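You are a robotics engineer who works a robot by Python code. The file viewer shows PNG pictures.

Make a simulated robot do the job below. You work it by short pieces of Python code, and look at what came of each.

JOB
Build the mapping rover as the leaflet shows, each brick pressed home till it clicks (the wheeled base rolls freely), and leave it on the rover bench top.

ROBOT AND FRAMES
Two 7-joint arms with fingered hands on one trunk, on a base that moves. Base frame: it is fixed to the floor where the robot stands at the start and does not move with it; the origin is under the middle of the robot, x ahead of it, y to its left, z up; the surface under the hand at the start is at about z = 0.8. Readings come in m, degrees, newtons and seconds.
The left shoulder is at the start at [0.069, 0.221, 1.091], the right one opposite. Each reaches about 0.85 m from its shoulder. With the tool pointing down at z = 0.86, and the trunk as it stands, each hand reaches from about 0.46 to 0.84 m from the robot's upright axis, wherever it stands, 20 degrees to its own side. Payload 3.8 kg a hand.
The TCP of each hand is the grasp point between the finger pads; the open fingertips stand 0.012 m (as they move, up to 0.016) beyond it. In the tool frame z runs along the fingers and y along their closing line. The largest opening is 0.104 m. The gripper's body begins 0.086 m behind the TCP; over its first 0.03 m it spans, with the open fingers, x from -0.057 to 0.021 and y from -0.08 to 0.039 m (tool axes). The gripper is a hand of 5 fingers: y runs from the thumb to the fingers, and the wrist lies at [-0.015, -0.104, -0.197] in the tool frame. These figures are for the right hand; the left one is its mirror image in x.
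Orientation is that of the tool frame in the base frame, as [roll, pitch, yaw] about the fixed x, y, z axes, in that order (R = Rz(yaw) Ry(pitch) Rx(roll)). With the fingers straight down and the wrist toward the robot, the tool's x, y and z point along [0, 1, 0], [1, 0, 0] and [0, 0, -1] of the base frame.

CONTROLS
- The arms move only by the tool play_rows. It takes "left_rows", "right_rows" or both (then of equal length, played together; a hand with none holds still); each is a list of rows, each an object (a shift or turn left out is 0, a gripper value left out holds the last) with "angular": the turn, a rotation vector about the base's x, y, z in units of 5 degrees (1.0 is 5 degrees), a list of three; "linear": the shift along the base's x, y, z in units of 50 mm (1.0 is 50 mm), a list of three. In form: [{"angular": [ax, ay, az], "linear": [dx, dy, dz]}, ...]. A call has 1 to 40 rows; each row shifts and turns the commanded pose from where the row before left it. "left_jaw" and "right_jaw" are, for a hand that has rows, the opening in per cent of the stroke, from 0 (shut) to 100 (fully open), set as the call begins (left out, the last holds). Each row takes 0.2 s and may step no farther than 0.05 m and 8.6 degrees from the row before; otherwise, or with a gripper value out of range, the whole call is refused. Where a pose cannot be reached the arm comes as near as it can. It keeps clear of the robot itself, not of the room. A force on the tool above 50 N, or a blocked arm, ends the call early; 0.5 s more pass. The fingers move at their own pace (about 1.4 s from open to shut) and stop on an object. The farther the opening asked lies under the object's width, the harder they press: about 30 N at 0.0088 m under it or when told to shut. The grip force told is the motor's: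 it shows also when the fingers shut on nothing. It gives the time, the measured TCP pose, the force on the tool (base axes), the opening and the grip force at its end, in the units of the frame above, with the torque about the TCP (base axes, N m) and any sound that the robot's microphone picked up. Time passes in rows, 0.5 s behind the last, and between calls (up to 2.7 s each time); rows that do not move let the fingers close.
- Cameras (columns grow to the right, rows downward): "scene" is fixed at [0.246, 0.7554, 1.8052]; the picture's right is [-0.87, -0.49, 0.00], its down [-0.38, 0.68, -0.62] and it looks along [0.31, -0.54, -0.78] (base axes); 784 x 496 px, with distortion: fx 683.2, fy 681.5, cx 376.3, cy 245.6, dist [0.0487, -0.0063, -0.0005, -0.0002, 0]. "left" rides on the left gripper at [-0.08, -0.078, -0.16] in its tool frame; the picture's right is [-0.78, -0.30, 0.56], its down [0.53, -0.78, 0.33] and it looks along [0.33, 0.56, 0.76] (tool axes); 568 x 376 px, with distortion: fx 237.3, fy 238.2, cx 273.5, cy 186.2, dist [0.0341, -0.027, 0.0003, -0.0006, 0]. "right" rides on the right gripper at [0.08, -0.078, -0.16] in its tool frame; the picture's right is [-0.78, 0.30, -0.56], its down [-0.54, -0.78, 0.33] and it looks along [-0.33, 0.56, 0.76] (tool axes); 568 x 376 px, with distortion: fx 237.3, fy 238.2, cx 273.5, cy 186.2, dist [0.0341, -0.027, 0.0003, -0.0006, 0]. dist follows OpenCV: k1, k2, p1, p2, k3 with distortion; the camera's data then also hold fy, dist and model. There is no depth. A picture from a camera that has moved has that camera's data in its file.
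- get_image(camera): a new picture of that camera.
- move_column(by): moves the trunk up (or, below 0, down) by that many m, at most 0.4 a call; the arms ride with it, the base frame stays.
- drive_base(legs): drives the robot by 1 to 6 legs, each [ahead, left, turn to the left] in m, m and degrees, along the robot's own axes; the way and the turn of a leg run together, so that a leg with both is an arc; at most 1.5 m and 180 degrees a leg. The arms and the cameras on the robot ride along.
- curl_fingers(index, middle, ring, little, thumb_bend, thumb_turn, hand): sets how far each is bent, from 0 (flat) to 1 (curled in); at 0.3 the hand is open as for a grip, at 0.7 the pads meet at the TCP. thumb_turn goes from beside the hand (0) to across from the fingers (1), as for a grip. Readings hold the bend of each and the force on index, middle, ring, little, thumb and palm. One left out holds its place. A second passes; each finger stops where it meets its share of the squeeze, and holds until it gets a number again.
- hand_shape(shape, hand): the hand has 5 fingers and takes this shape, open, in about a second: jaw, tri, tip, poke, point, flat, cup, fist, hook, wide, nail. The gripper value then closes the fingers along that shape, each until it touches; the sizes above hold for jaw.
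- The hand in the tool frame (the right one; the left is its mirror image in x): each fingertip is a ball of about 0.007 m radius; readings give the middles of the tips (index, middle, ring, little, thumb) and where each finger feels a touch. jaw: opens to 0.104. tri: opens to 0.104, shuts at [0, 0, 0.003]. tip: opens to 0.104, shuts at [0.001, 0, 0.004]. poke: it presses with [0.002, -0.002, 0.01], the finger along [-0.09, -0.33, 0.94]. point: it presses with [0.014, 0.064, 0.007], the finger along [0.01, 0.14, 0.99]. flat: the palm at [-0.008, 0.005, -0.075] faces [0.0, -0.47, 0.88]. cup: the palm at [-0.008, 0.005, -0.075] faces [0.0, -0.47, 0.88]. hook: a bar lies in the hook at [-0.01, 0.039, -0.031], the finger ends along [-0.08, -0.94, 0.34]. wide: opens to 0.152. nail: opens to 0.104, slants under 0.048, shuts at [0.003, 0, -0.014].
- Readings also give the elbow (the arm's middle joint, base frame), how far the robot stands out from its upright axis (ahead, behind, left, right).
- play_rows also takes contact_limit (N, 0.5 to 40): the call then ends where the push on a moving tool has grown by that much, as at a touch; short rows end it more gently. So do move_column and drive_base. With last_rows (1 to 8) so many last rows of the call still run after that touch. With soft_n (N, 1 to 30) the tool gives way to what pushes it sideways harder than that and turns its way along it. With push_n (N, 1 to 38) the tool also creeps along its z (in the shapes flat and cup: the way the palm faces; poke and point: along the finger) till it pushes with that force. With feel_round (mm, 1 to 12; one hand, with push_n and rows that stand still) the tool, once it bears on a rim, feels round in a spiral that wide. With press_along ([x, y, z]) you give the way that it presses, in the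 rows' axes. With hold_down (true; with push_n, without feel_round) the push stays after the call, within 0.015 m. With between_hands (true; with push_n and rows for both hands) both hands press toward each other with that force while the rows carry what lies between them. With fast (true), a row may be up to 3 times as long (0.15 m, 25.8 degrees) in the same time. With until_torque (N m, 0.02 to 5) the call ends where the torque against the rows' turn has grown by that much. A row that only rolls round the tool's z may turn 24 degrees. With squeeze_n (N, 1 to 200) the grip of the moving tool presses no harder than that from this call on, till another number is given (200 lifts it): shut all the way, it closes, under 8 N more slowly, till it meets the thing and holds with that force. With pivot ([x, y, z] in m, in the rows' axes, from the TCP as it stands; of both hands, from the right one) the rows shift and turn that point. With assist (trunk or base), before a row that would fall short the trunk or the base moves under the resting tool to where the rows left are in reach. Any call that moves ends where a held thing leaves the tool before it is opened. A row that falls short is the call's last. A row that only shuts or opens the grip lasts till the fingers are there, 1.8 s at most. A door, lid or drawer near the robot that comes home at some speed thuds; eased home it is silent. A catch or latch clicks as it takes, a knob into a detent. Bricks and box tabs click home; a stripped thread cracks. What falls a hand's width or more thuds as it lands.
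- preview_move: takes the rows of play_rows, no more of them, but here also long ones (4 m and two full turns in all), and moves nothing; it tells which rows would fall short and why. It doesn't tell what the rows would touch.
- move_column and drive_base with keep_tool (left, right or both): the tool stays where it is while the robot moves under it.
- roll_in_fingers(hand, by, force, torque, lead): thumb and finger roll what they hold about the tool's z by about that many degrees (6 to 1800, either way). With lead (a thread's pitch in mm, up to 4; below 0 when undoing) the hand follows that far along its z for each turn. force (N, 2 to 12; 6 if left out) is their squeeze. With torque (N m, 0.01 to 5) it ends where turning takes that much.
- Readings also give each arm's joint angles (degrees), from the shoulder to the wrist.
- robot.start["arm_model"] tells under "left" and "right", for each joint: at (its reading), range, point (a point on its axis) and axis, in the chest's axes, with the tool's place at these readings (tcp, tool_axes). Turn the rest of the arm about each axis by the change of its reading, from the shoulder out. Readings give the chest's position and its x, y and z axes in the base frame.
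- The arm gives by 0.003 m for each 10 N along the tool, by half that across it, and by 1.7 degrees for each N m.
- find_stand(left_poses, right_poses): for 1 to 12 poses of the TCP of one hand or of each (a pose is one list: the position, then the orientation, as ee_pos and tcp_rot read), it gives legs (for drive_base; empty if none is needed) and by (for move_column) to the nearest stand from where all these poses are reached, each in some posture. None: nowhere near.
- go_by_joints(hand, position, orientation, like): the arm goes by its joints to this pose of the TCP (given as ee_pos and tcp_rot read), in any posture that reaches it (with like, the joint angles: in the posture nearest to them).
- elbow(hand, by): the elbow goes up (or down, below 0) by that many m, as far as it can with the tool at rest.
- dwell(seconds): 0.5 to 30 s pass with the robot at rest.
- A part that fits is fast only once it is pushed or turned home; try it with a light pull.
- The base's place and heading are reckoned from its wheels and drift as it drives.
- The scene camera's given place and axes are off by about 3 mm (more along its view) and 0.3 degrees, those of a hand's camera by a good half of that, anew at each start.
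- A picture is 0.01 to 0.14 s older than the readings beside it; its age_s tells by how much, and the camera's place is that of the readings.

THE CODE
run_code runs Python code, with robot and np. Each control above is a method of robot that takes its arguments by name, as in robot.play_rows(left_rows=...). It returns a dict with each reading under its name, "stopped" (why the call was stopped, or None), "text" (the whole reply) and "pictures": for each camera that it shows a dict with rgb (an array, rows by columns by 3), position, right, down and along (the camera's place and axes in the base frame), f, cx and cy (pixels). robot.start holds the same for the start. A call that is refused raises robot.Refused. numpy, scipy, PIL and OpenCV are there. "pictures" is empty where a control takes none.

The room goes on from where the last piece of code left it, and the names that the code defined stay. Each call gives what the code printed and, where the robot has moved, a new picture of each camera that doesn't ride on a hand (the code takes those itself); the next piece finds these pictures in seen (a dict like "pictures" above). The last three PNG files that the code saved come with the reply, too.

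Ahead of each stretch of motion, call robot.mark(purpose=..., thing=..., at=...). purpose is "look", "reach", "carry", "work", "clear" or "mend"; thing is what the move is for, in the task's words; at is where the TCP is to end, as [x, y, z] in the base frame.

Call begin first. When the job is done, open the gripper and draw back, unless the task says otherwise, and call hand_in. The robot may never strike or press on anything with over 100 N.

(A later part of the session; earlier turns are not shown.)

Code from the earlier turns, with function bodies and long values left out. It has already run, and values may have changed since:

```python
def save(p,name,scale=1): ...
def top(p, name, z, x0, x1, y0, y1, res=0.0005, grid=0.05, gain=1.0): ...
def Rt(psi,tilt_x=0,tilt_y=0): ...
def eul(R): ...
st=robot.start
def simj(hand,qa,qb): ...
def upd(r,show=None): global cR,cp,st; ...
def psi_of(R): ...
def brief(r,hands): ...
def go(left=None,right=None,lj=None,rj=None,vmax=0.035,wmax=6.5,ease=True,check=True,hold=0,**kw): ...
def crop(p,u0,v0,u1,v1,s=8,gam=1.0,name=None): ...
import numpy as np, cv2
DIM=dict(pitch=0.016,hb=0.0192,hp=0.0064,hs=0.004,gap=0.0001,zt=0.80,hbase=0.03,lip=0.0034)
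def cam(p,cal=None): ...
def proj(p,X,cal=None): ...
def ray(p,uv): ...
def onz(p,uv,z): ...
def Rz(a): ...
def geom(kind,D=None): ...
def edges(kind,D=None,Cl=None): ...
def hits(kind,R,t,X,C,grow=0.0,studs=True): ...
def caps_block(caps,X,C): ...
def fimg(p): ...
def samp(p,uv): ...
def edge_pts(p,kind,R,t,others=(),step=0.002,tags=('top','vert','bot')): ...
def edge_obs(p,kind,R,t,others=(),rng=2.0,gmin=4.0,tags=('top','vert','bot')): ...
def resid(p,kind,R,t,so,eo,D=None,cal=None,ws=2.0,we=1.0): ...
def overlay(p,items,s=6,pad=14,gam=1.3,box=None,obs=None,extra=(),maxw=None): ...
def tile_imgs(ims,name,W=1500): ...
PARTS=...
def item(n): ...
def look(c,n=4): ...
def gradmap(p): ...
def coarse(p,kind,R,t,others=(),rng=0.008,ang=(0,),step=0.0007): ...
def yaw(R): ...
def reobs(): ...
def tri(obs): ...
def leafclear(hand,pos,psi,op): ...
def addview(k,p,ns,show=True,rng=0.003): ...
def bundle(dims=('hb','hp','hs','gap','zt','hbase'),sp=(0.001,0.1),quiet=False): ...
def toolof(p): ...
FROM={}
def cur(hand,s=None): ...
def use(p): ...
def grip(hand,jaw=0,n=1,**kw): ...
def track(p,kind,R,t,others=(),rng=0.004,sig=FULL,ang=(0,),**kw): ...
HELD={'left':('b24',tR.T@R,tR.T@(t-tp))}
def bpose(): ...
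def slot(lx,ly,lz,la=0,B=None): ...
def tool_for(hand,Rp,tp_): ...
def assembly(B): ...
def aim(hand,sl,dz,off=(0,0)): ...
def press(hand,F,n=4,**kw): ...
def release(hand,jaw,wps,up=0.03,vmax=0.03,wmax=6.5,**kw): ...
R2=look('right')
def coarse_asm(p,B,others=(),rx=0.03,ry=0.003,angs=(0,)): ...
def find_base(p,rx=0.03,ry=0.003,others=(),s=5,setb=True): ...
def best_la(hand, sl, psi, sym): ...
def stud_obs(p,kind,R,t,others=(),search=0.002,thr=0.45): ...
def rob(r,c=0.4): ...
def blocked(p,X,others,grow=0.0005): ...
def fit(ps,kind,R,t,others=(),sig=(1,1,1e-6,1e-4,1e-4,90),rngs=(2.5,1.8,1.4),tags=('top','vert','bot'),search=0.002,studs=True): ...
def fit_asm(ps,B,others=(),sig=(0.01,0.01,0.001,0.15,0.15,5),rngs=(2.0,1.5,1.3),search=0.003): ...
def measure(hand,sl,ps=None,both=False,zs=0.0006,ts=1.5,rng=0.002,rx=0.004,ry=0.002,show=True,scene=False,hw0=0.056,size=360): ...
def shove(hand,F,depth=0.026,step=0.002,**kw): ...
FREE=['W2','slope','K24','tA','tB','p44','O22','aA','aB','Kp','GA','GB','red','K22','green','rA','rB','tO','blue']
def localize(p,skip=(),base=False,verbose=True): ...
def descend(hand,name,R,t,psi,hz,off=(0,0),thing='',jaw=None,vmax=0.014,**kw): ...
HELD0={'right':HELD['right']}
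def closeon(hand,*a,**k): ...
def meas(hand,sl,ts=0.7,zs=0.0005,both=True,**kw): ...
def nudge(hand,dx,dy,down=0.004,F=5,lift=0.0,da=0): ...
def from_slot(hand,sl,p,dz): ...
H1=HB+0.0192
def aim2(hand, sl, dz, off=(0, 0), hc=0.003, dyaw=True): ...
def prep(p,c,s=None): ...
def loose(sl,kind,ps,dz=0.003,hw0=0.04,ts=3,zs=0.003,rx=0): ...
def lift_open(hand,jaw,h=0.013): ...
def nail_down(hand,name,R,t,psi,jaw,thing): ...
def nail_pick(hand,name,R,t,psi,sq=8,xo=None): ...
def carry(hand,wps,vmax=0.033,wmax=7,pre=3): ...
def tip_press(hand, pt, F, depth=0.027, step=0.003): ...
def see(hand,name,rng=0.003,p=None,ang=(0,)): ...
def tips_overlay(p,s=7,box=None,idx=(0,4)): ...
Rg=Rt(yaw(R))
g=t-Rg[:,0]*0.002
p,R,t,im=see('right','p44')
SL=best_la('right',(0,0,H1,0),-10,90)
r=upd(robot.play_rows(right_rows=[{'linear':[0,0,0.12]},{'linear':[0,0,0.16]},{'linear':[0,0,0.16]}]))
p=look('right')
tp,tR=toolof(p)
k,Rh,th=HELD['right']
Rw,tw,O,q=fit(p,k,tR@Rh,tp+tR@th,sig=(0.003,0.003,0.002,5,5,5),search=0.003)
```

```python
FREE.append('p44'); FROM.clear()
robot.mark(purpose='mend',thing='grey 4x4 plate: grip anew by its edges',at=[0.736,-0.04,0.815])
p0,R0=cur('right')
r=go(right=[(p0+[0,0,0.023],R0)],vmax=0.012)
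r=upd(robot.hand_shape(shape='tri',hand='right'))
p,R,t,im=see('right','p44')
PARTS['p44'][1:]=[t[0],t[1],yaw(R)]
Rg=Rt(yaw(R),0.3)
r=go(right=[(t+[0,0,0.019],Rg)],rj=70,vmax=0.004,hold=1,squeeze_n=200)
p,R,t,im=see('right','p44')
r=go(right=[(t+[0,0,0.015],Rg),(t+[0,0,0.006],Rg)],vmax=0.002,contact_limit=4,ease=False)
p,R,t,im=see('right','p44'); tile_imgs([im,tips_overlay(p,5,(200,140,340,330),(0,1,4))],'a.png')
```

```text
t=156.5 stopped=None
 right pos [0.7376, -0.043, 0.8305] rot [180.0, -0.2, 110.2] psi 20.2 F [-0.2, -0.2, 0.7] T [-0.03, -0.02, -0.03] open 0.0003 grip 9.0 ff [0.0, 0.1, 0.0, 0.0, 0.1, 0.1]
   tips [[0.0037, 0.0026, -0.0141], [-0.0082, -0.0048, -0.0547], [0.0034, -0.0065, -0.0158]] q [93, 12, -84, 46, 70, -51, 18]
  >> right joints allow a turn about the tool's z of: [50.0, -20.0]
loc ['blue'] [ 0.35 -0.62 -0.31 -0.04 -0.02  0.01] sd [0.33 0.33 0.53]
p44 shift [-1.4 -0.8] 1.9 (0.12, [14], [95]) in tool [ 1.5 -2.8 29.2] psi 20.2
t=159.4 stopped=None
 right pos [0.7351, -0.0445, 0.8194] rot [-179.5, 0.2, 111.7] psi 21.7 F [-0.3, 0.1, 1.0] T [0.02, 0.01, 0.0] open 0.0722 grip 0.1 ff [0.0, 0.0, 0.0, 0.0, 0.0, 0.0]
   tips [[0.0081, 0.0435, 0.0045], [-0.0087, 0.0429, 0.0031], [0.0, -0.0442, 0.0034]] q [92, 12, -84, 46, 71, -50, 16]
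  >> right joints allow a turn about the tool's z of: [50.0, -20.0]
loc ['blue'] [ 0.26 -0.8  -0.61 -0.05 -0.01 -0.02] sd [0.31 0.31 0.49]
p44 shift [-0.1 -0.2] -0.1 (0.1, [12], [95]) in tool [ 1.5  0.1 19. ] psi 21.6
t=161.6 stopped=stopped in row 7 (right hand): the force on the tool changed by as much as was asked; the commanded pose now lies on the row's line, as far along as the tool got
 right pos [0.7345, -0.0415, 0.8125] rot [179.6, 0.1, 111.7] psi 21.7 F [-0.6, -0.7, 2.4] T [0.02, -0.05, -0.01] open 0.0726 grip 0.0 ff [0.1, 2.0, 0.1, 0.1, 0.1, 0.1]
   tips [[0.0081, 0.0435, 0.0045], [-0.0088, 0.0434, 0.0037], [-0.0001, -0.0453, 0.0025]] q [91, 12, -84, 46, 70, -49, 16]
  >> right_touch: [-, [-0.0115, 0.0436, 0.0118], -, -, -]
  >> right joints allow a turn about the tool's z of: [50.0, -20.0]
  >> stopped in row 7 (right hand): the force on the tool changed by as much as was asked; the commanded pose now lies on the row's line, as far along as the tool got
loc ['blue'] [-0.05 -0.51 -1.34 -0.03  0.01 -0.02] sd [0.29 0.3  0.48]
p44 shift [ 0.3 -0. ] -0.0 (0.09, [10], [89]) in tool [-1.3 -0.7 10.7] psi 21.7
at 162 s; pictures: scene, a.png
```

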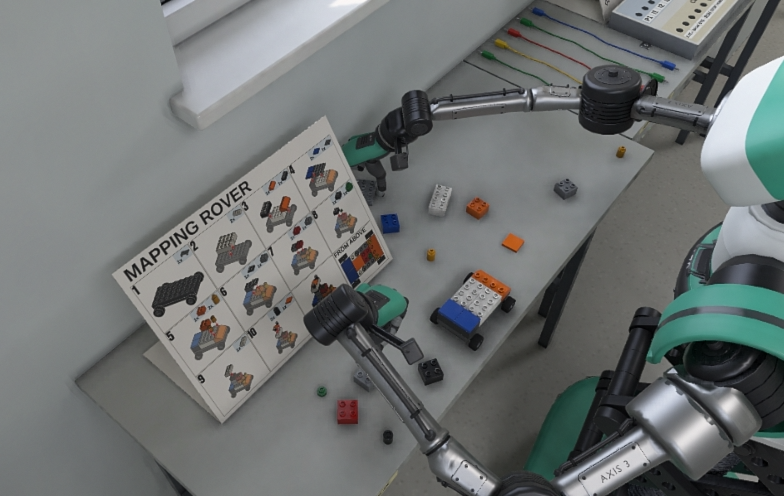

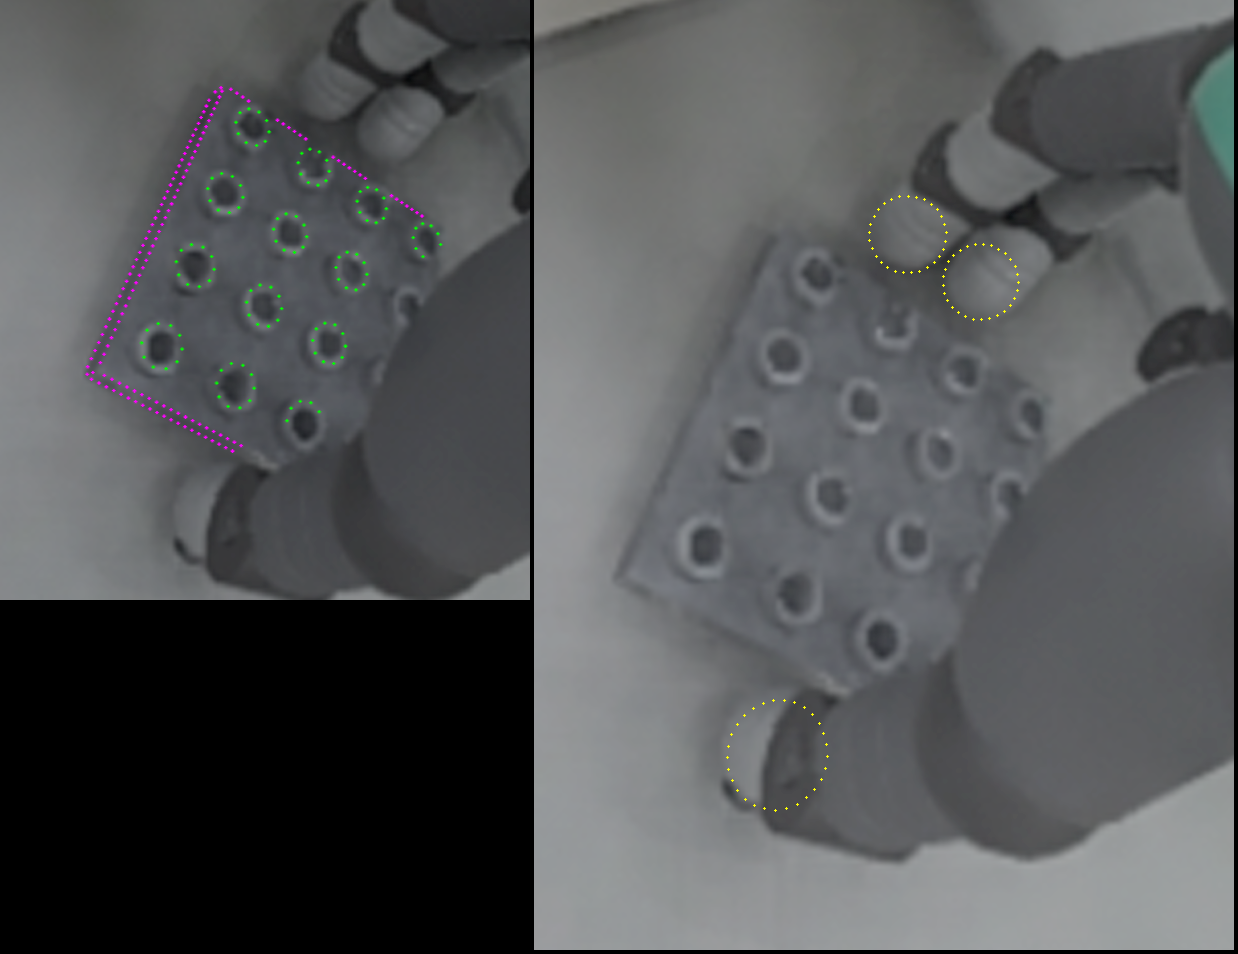

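```python
r=grip('right',0,n=3,squeeze_n=8,push_n=5)
p,R,t,im=see('right','p44'); tile_imgs([im,tips_overlay(p,5,(200,140,340,330),(0,1,4))],'a.png')
```

```text
t=163.6 stopped=None
 right pos [0.7343, -0.042, 0.8124] rot [180.0, -0.3, 111.7] psi 21.7 F [-0.3, 0.4, 5.9] T [-0.02, -0.03, 0.01] open 0.0589 grip 5.3 ff [2.5, 4.6, 0.0, 0.0, 5.0, 0.0]
   tips [[0.0089, 0.0348, 0.0042], [-0.0078, 0.0355, 0.0047], [-0.0002, -0.0376, 0.0026]] q [91, 12, -84, 45, 70, -49, 16]
  >> left_mean force: [0.11, 0.17, -0.11]
  >> right_mean force: [-0.39, -0.06, 5.43]
  >> right_touch: [[0.0083, 0.0303, 0.0058], [-0.0103, 0.0322, 0.0079], -, -, [-0.0001, -0.0328, 0.0057]]
  >> right joints allow a turn about the tool's z of: [50.0, -20.0]
loc ['blue'] [ 0.62 -0.03 -0.59  0.   -0.02 -0.  ] sd [0.29 0.3  0.45]
p44 shift [-0.9 -0.5] -0.2 (0.06, [10], [71]) in tool [-0.9 -1.5 10.4] psi 21.6
at 164 s; pictures: scene, a.png
```

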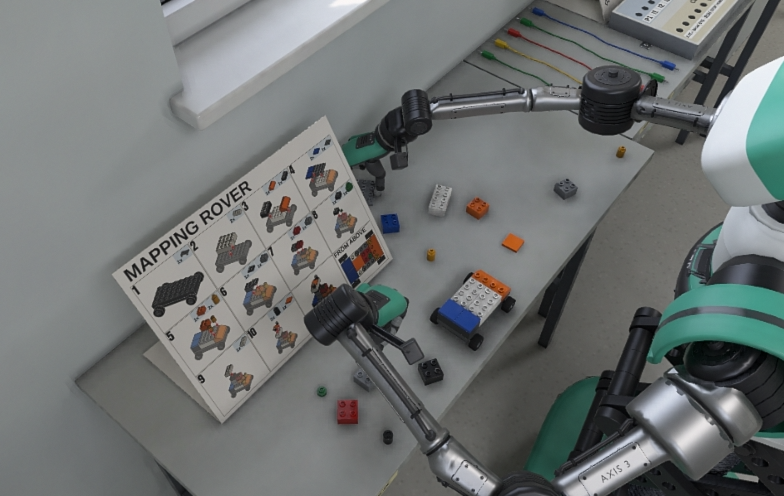

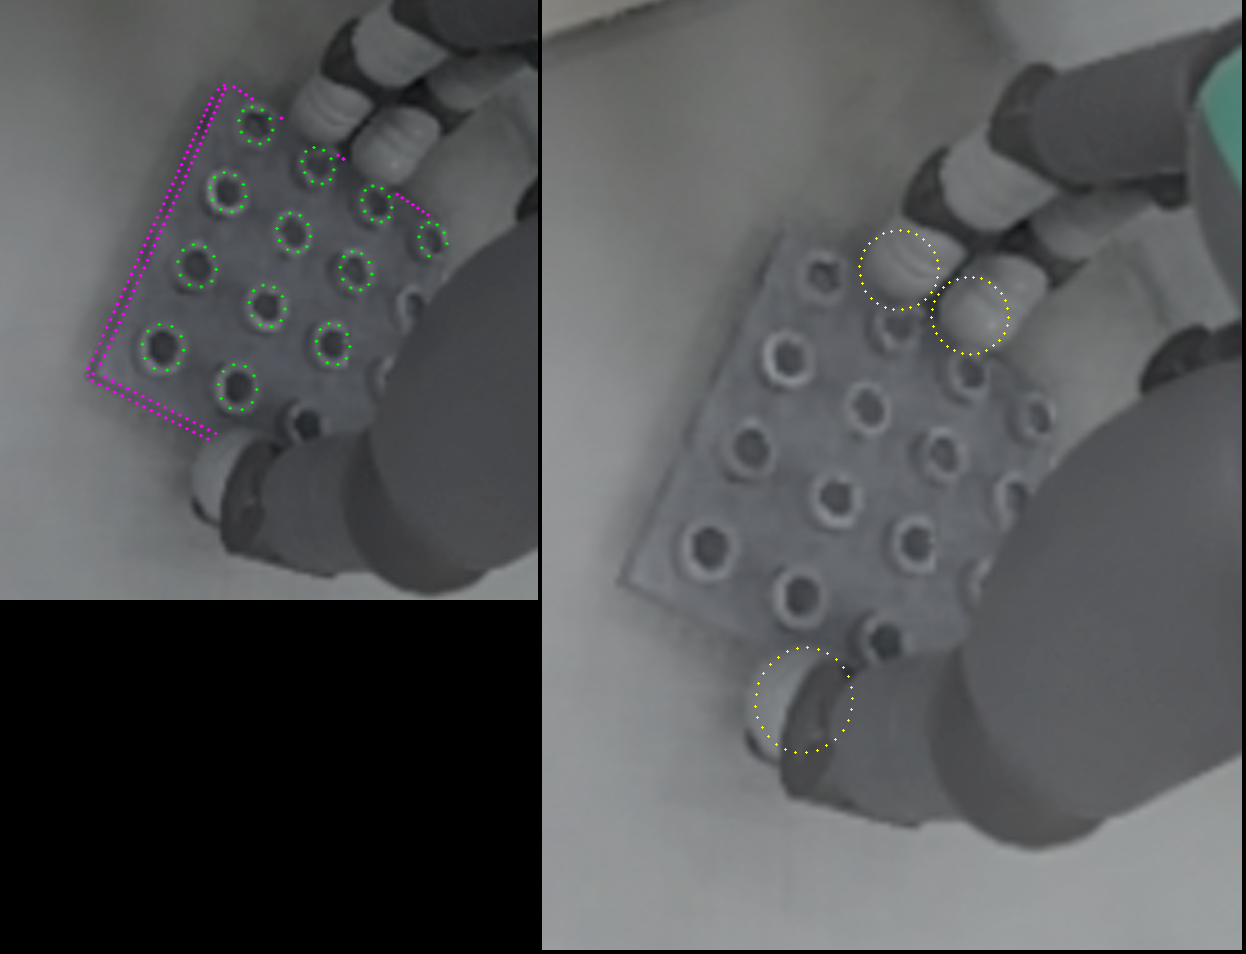

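```python
tp,tR=toolof(p); HELD['right']=HELD0['right']=('p44',tR.T@R,tR.T@(t-tp)); FREE.remove('p44')
SL=best_la('right',(0,0,H1,0),-10,90)
robot.mark(purpose='carry',thing='grey 4x4 plate onto the white bricks (step 4)',at=list(map(float,aim('right',SL,0.003)[0])))
r=upd(robot.play_rows(right_rows=[{'linear':[0,0,0.05]},{'linear':[0,0,0.08]},{'linear':[0,0,0.1]}])); brief(r,['right'])
p=look('right'); tp,tR=toolof(p); k,Rh,th=HELD['right']
Rw,tw,O,q=fit(p,k,tR@Rh,tp+tR@th,sig=(0.003,0.003,0.002,5,5,5),search=0.003); print(np.round(tR.T@(tw-tp)*1e3,1),eul(Rw),q); use(p)
tile_imgs([overlay(p,[(k,Rw,tw)],s=5,pad=20)],'a.png')
```

```text
t=164.6 stopped=None
 right pos [0.7348, -0.0425, 0.82] rot [-179.8, -0.3, 111.7] psi 21.7 F [-0.4, -0.4, 1.3] T [-0.01, 0.01, -0.01] open 0.0456 grip 5.2 ff [0.2, 0.7, 0.0, 0.0, 0.9, 0.0]
   tips [[0.0076, 0.0278, 0.0025], [-0.0084, 0.0285, 0.0029], [0.0012, -0.0288, 0.0025]] q [91, 12, -83, 46, 70, -50, 16]
  >> right_touch: [-, [-0.0093, 0.0254, 0.0093], -, -, [-0.0028, -0.0284, 0.0097]]
  >> right joints allow a turn about the tool's z of: [50.0, -20.0]
[ 0.1 -3.4 15.1] [-1.65259288  0.89538587 20.00526534] (0.07, [7], [41])
at 165 s; pictures: scene, a.png
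```

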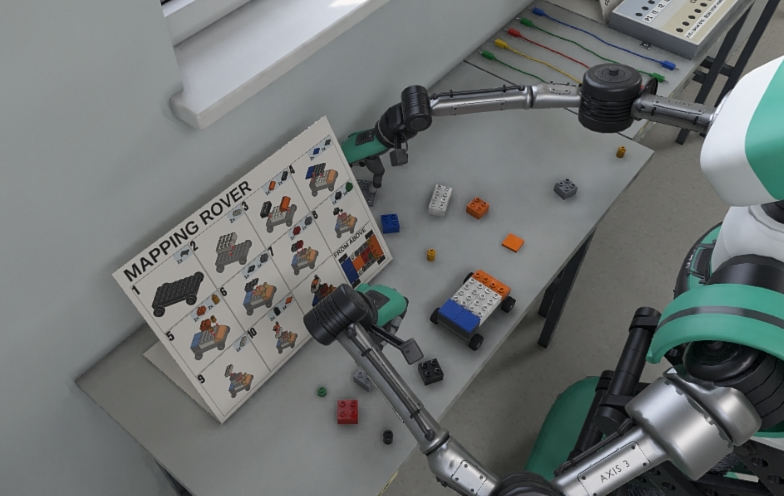

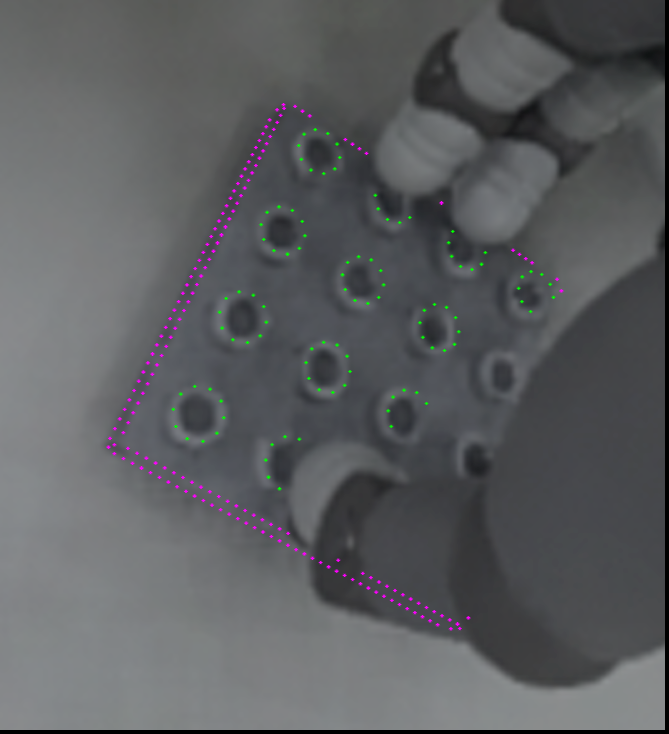

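```python
FREE.append('p44')
p=look('right'); save(p,'r.png',2)
tile_imgs([top(p,None,DIM['zt'],0.66,0.88,-0.2,0.1,0.0004,0.02,1.5),top(R2,None,DIM['zt'],0.66,0.88,-0.2,0.1,0.0004,0.02,1.5)],'a.png',1600)
```

```text
at 165 s; pictures: r.png, a.png
```

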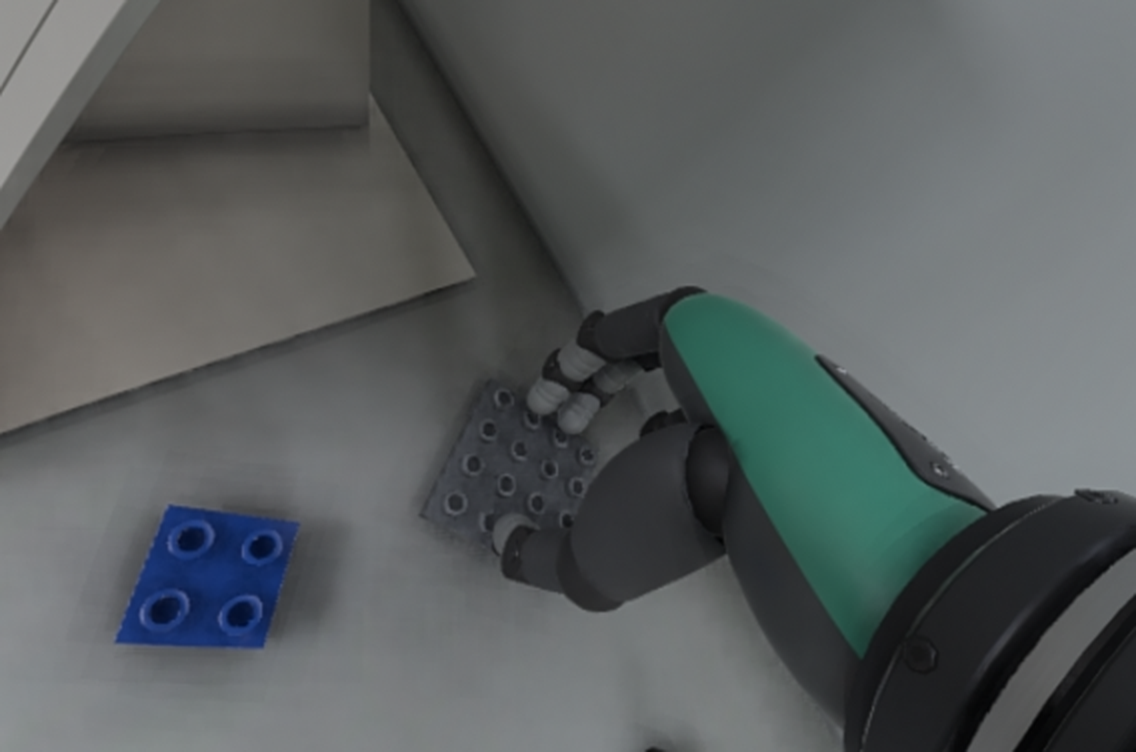

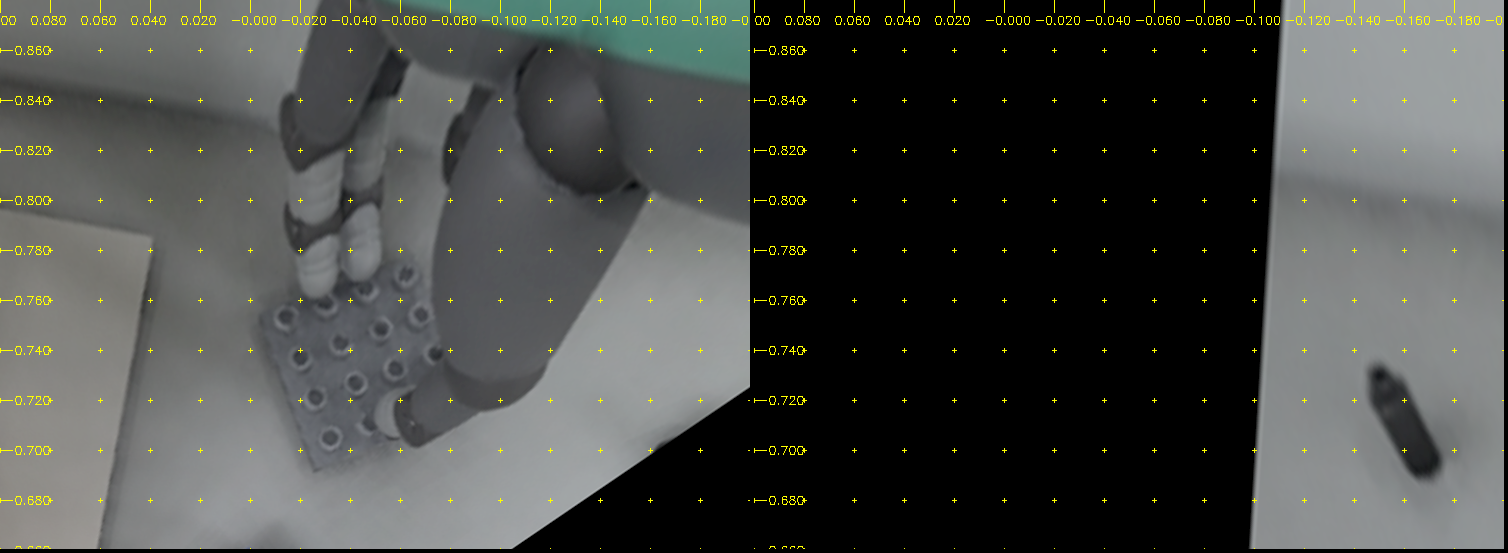

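```python
robot.mark(purpose='mend',thing='grey 4x4 plate: grip anew with the thumb slanted outward',at=[0.754,-0.034,0.812])
FROM.clear(); p0,R0=cur('right')
r=upd(robot.play_rows(right_rows=[{'linear':[0,0,0.08]},{'linear':[0,0,0.12]}],right_jaw=48)); brief(r,['right'])
r=upd(robot.curl_fingers(index=0.585,middle=0.585,thumb_bend=0.29,hand='right')); brief(r,['right']); print(st['right_bend'])
p,R,t,im=see('right','p44'); PARTS['p44'][1:]=[t[0],t[1],yaw(R)]
tile_imgs([im,tips_overlay(p,5,(200,140,340,330),(0,1,4))],'a.png')
```

```text
t=165.7 stopped=None
 right pos [0.7356, -0.0425, 0.8316] rot [-179.8, -0.3, 111.6] psi 21.6 F [-0.3, -0.4, -0.6] T [0.05, 0.02, -0.03] open 0.0474 grip 0.0 ff [0.0, 0.1, 0.0, 0.0, 0.1, 0.1]
   tips [[0.0068, 0.0324, 0.0031], [-0.0082, 0.0312, 0.0044], [0.0, -0.033, 0.003]] q [92, 12, -83, 47, 70, -52, 16]
  >> right joints allow a turn about the tool's z of: [60.0, -20.0]
t=166.9 stopped=None
 right pos [0.7353, -0.0423, 0.8315] rot [-179.8, -0.3, 111.7] psi 21.7 F [-0.1, -0.2, 1.0] T [0.01, -0.02, -0.02] open 0.0673 grip 0.0 ff [0.1, 0.1, 0.0, 0.0, 0.0, 0.0]
   tips [[0.006, 0.0231, 0.0033], [-0.0115, 0.0228, 0.0037], [-0.0038, -0.0594, 0.0016]] q [92, 12, -83, 47, 70, -52, 16]
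  >> left_mean force: [-0.03, 0.04, -0.08]
  >> right_mean force: [-0.22, 0.04, 0.15]
[0.58, 0.57, 0.95, 0.96, 0.33, 1.0]
loc ['blue'] [-1.29  0.57 -0.55  0.04  0.09 -0.  ] sd [0.33 0.33 0.54]
p44 shift [-1.5 -1.7] -1.5 (0.11, [13], [81]) in tool [-1.5 -2.2 29.4] psi 21.7
at 167 s; pictures: scene, a.png
```

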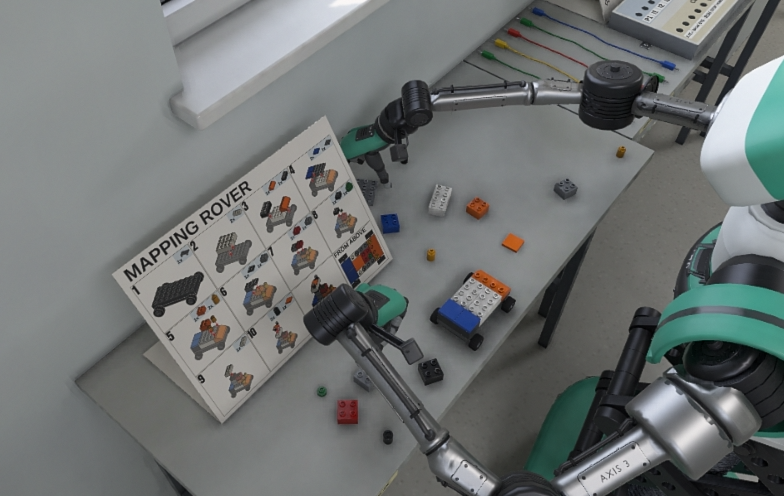

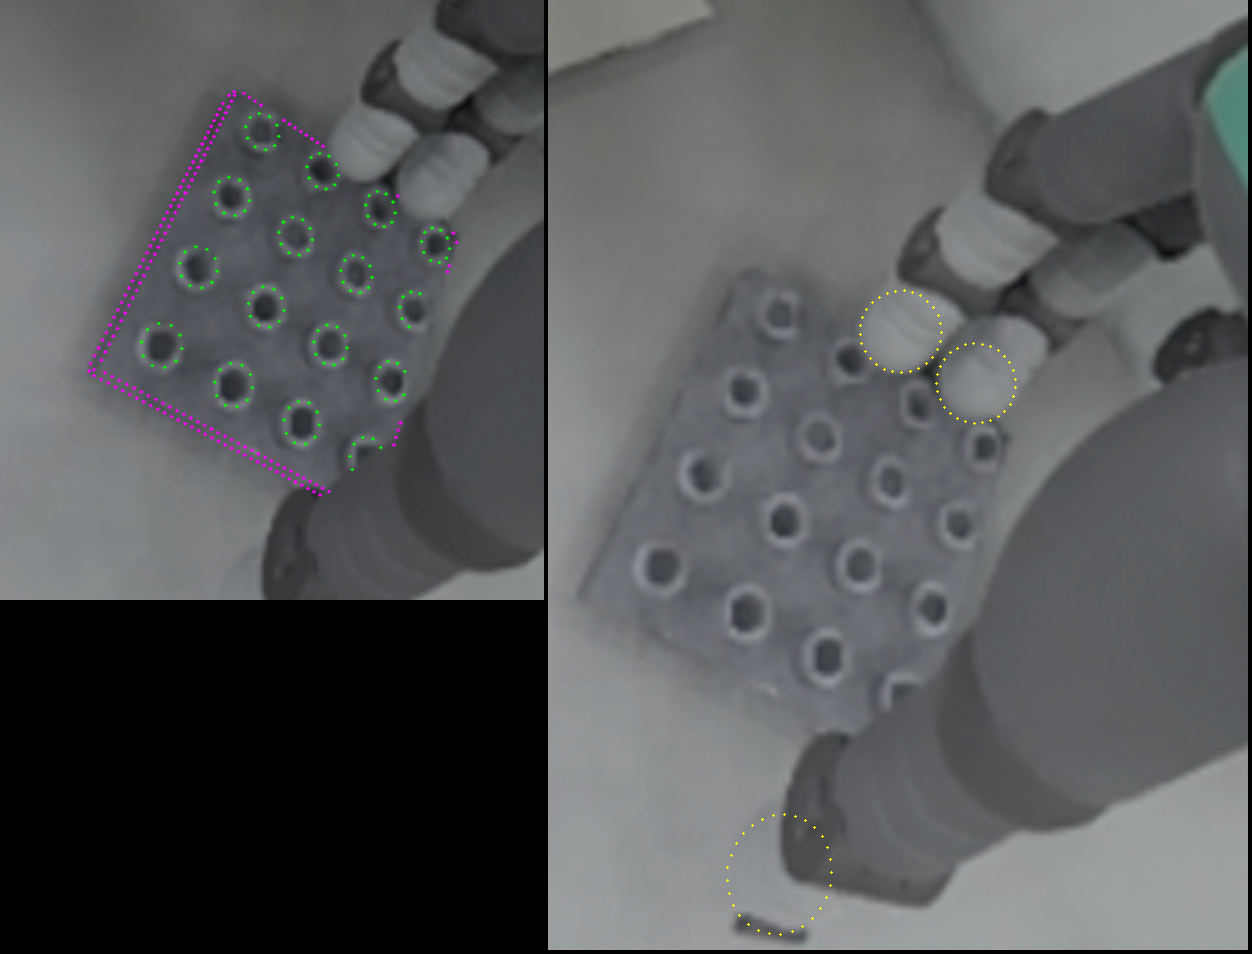

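```python
Rg=Rt(yaw(R),-2.7); cen=np.array([-0.003,-0.0182,0.010])
g=lambda h_:t+[0,0,h_]-Rg@cen
r=go(right=[(g(0.0135)-Rg[:,1]*0.004,Rg),(g(0.0095),Rg)],vmax=0.005,contact_limit=3,ease=False,hold=1)
p,R,t,im=see('right','p44')
if r['stopped'] is None:
    Rg=Rt(yaw(R),-2.7)
    r=go(right=[(g(0.0075),Rg),(g(-0.004),Rg)],vmax=0.002,contact_limit=5,ease=False)
    p,R,t,im=see('right','p44')
tile_imgs([im,tips_overlay(p,5,(200,140,340,350),(0,1,4))],'a.png')
```

```text
t=168.3 stopped=None
 right pos [0.749, -0.0349, 0.8207] rot [177.1, -0.1, 110.4] psi 20.4 F [-0.3, 0.0, 0.1] T [0.01, 0.01, 0.0] open 0.0691 grip 0.0 ff [0.1, 0.0, 0.0, 0.1, 0.1, 0.0]
   tips [[0.006, 0.0231, 0.0033], [-0.0115, 0.0228, 0.0037], [-0.0056, -0.0617, 0.0004]] q [91, 10, -83, 43, 68, -47, 17]
  >> right joints allow a turn about the tool's z of: [50.0, -20.0]
loc ['blue'] [-0.16 -0.11 -0.29 -0.    0.02  0.01] sd [0.3  0.31 0.47]
p44 shift [-0.1  0.2] 0.1 (0.08, [11], [82]) in tool [ -3.2 -19.1  18.4] psi 20.5
t=170.2 stopped=None
 right pos [0.7489, -0.0343, 0.8107] rot [177.3, 0.0, 110.4] psi 20.4 F [0.3, 0.4, 3.7] T [0.02, -0.06, 0.0] open 0.0691 grip 1.4 ff [1.7, 1.1, 0.0, 0.0, 0.2, 0.0]
   tips [[0.006, 0.0231, 0.0033], [-0.0115, 0.0228, 0.0037], [-0.0056, -0.0617, 0.0004]] q [90, 9, -83, 41, 68, -46, 16]
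  >> right_touch: [[0.0099, 0.0237, 0.0118], [-0.0073, 0.0211, 0.0119], -, -, -]
  >> right joints allow a turn about the tool's z of: [50.0, -20.0]
loc ['blue'] [-0.13 -1.49 -0.53 -0.08  0.01  0.03] sd [0.29 0.29 0.45]
p44 shift [-0.1  0.2] 0.0 (0.07, [10], [76]) in tool [ -3.4 -18.6   8.9] psi 20.4
at 170 s; pictures: scene, a.png
```

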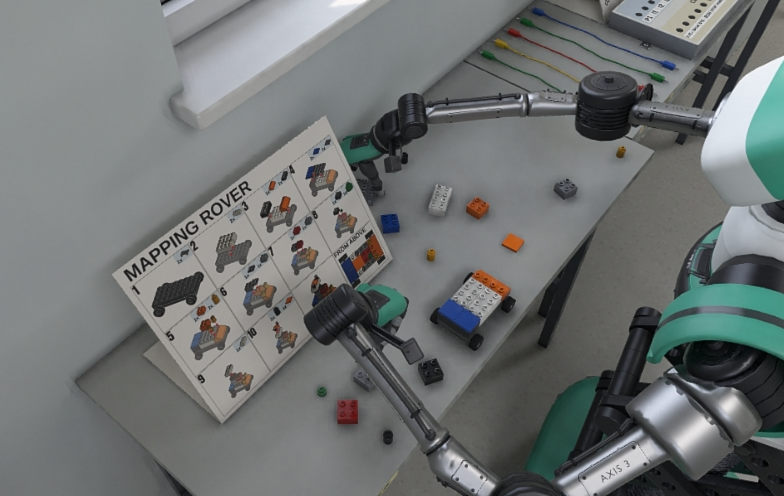

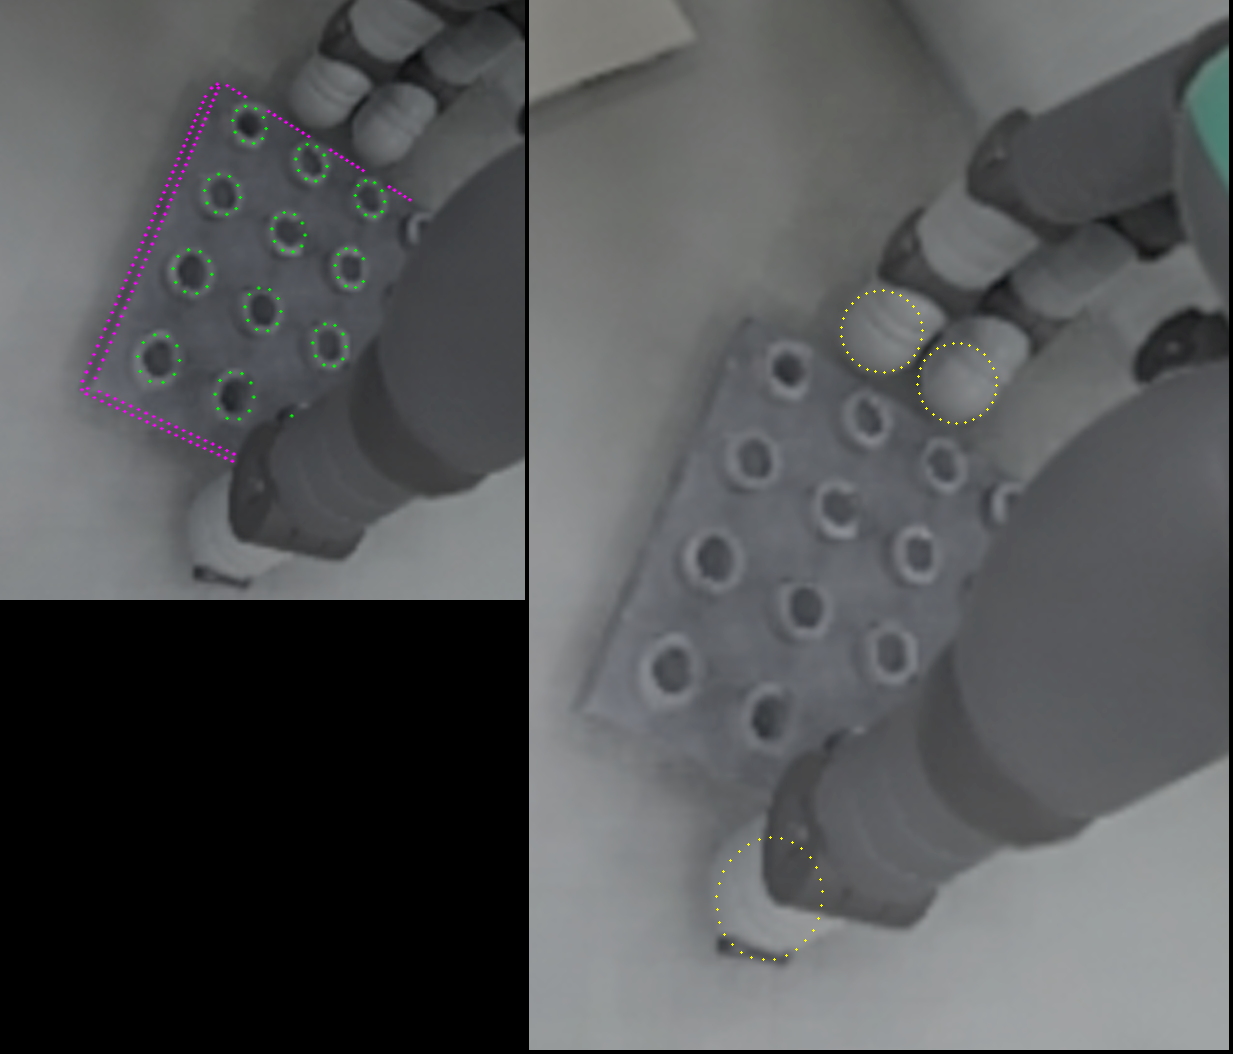

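```python
p0,R0=cur('right'); rv=R0[:,0]*(-0.7)
r=upd(robot.play_rows(right_rows=[{'angular':list(map(float,rv/5))},{'linear':[0,0,0]},{'linear':[0,0,0]},{'linear':[0,0,0]}],pivot=list(map(float,R0@[-0.003,0.023,0.0118])),push_n=7,press_along=[0,0,-1],squeeze_n=8)); brief(r,['right'])
r=upd(robot.curl_fingers(index=0.74,middle=0.74,hand='right')); brief(r,['right']); print(st['right_bend'])
r=upd(robot.dwell(seconds=0.5)); brief(r,['right'])
p,R,t,im=see('right','p44')
tile_imgs([im,tips_overlay(p,5,(200,140,340,350),(0,1,4))],'a.png')
```

```text
t=171.5 stopped=None
 right pos [0.7472, -0.0336, 0.8111] rot [176.6, -0.2, 110.4] psi 20.4 F [0.1, -1.7, 7.8] T [-0.1, 0.02, -0.02] open 0.0692 grip 3.8 ff [0.7, 4.3, 0.0, 0.0, 2.3, 0.1]
   tips [[0.006, 0.0231, 0.0033], [-0.0112, 0.0218, 0.0041], [-0.0059, -0.0617, 0.0002]] q [90, 10, -83, 43, 67, -46, 17]
  >> left_mean force: [0.09, 0.01, -0.2]
  >> right_mean force: [-0.12, -0.54, 6.14]
  >> right_touch: [[0.01, 0.0231, 0.0121], [-0.0084, 0.02, 0.0122], -, -, [-0.0054, -0.0613, 0.0067]]
  >> right joints allow a turn about the tool's z of: [50.0, -20.0]
t=172.4 stopped=None
 right pos [0.7477, -0.0338, 0.8115] rot [176.5, -0.2, 110.3] psi 20.3 F [0.2, -0.4, 7.3] T [-0.07, 0.0, -0.06] open 0.0667 grip 4.2 ff [1.2, 4.1, 0.0, 0.0, 2.3, 0.1]
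   tips [[0.0074, 0.0191, 0.0039], [-0.0106, 0.0216, 0.0045], [-0.0067, -0.06, 0.0014]] q [90, 10, -83, 43, 67, -46, 18]
  >> left_mean force: [-0.06, 0.14, -0.09]
  >> right_mean force: [0.47, -1.13, 7.41]
  >> right_touch: [[0.012, 0.02, 0.0118], [-0.0102, 0.0202, 0.0118], -, -, [-0.0057, -0.061, 0.0079]]
[0.6, 0.58, 0.95, 0.96, 0.3, 1.0]
t=172.9 stopped=None
 right pos [0.7476, -0.0339, 0.8115] rot [176.5, -0.2, 110.3] psi 20.3 F [0.3, -0.2, 7.1] T [-0.06, 0.05, -0.07] open 0.0667 grip 3.0 ff [0.9, 3.8, 0.0, 0.0, 2.2, 0.0]
   tips [[0.0074, 0.0191, 0.0039], [-0.0106, 0.0216, 0.0045], [-0.0067, -0.06, 0.0014]] q [90, 10, -83, 43, 67, -46, 18]
  >> left_mean force: [-0.18, -0.44, -0.2]
  >> right_mean force: [0.57, -0.62, 7.07]
  >> right_touch: [[0.0114, 0.02, 0.012], [-0.0112, 0.0203, 0.0125], -, -, [-0.0068, -0.0615, 0.0069]]
loc ['blue'] [ 0.37  0.03  0.    0.01 -0.01  0.01] sd [0.28 0.28 0.44]
p44 shift [-0.7  0.3] 0.2 (0.05, [10], [74]) in tool [ -3.9 -19.    7.4] psi 20.3
at 173 s; pictures: scene, a.png
```

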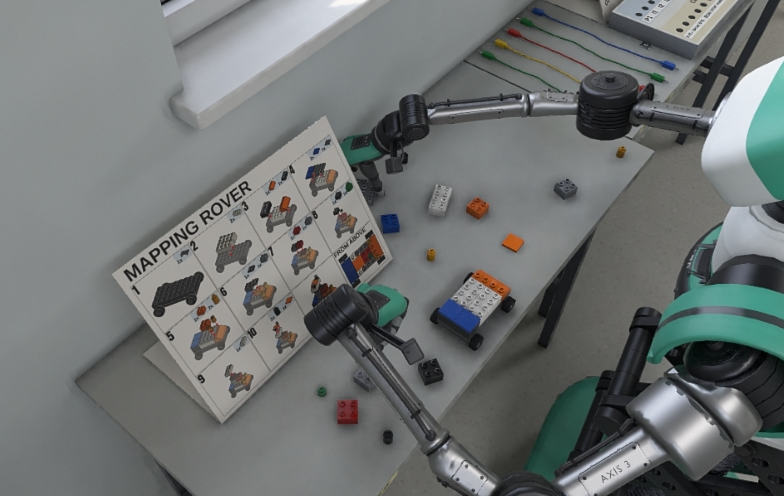

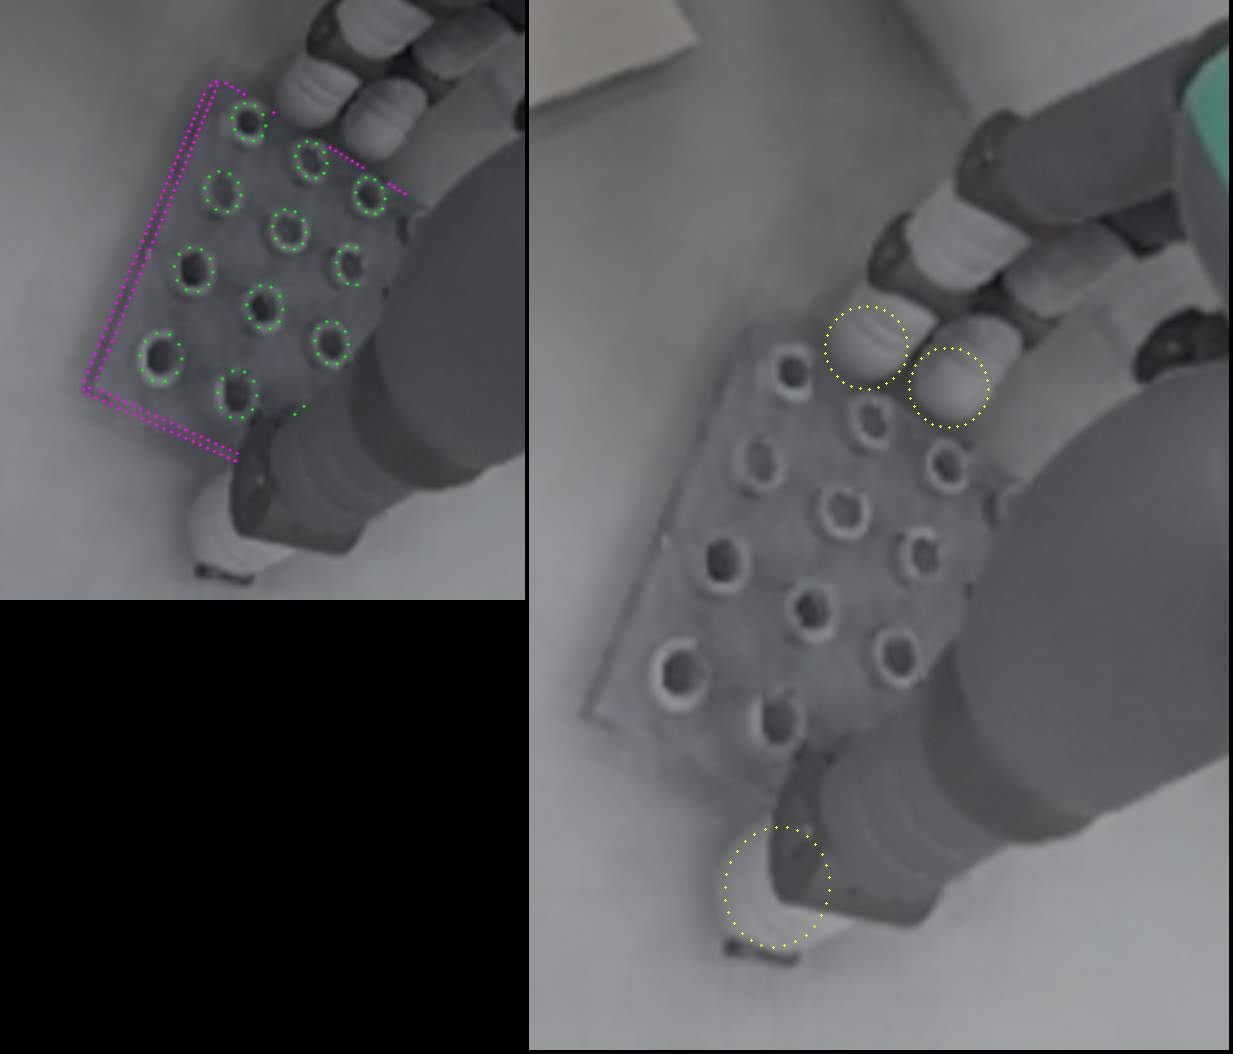

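```python
r=press('right',3,3,squeeze_n=10)
r=upd(robot.curl_fingers(index=0.74,middle=0.74,hand='right')); brief(r,['right']); print(st['right_bend'])
p,R,t,im=see('right','p44')
tile_imgs([im,tips_overlay(p,5,(200,140,340,350),(0,1,4))],'a.png')
```

```text
t=173.7 stopped=None
 right pos [0.7477, -0.0341, 0.8108] rot [176.6, -0.3, 110.3] psi 20.3 F [0.0, 0.2, 3.8] T [-0.03, 0.01, -0.08] open 0.0637 grip 1.7 ff [0.3, 2.3, 0.0, 0.0, 1.6, 0.1]
   tips [[0.0087, 0.0176, 0.0036], [-0.0108, 0.0231, 0.0045], [-0.0067, -0.06, 0.0014]] q [90, 10, -83, 43, 67, -46, 18]
  >> left_mean force: [0.05, -0.37, -0.05]
  >> right_mean force: [0.72, 0.19, 4.27]
  >> right_touch: [-, [-0.0105, 0.0211, 0.0121], -, -, [-0.0067, -0.0608, 0.0072]]
  >> right joints allow a turn about the tool's z of: [50.0, -20.0]
t=174.6 stopped=None
 right pos [0.7492, -0.0338, 0.812] rot [176.3, -0.2, 110.4] psi 20.4 F [0.0, 0.6, 3.0] T [0.02, -0.07, 0.0] open 0.0607 grip 2.5 ff [1.0, 3.1, 0.0, 0.1, 1.0, 0.1]
   tips [[0.0054, 0.0132, 0.0033], [-0.0125, 0.0192, 0.0056], [-0.008, -0.0605, 0.0004]] q [90, 10, -83, 43, 67, -46, 18]
  >> left_mean force: [0.13, -0.33, 0.09]
  >> right_mean force: [0.62, 1.08, 3.85]
  >> right_touch: [[0.0057, 0.0078, 0.0066], [-0.0083, 0.0187, 0.0121], -, -, [-0.0082, -0.0547, 0.0026]]
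[0.66, 0.59, 0.95, 0.96, 0.33, 1.0]
loc ['blue'] [ 1.05  0.02 -0.77  0.01 -0.05  0.02] sd [0.29 0.29 0.47]
p44 shift [0.4 2.6] -1.5 (0.18, [0], [44]) in tool [ -2.7 -17.4   9.5] psi 20.5
at 175 s; pictures: scene, a.png
```

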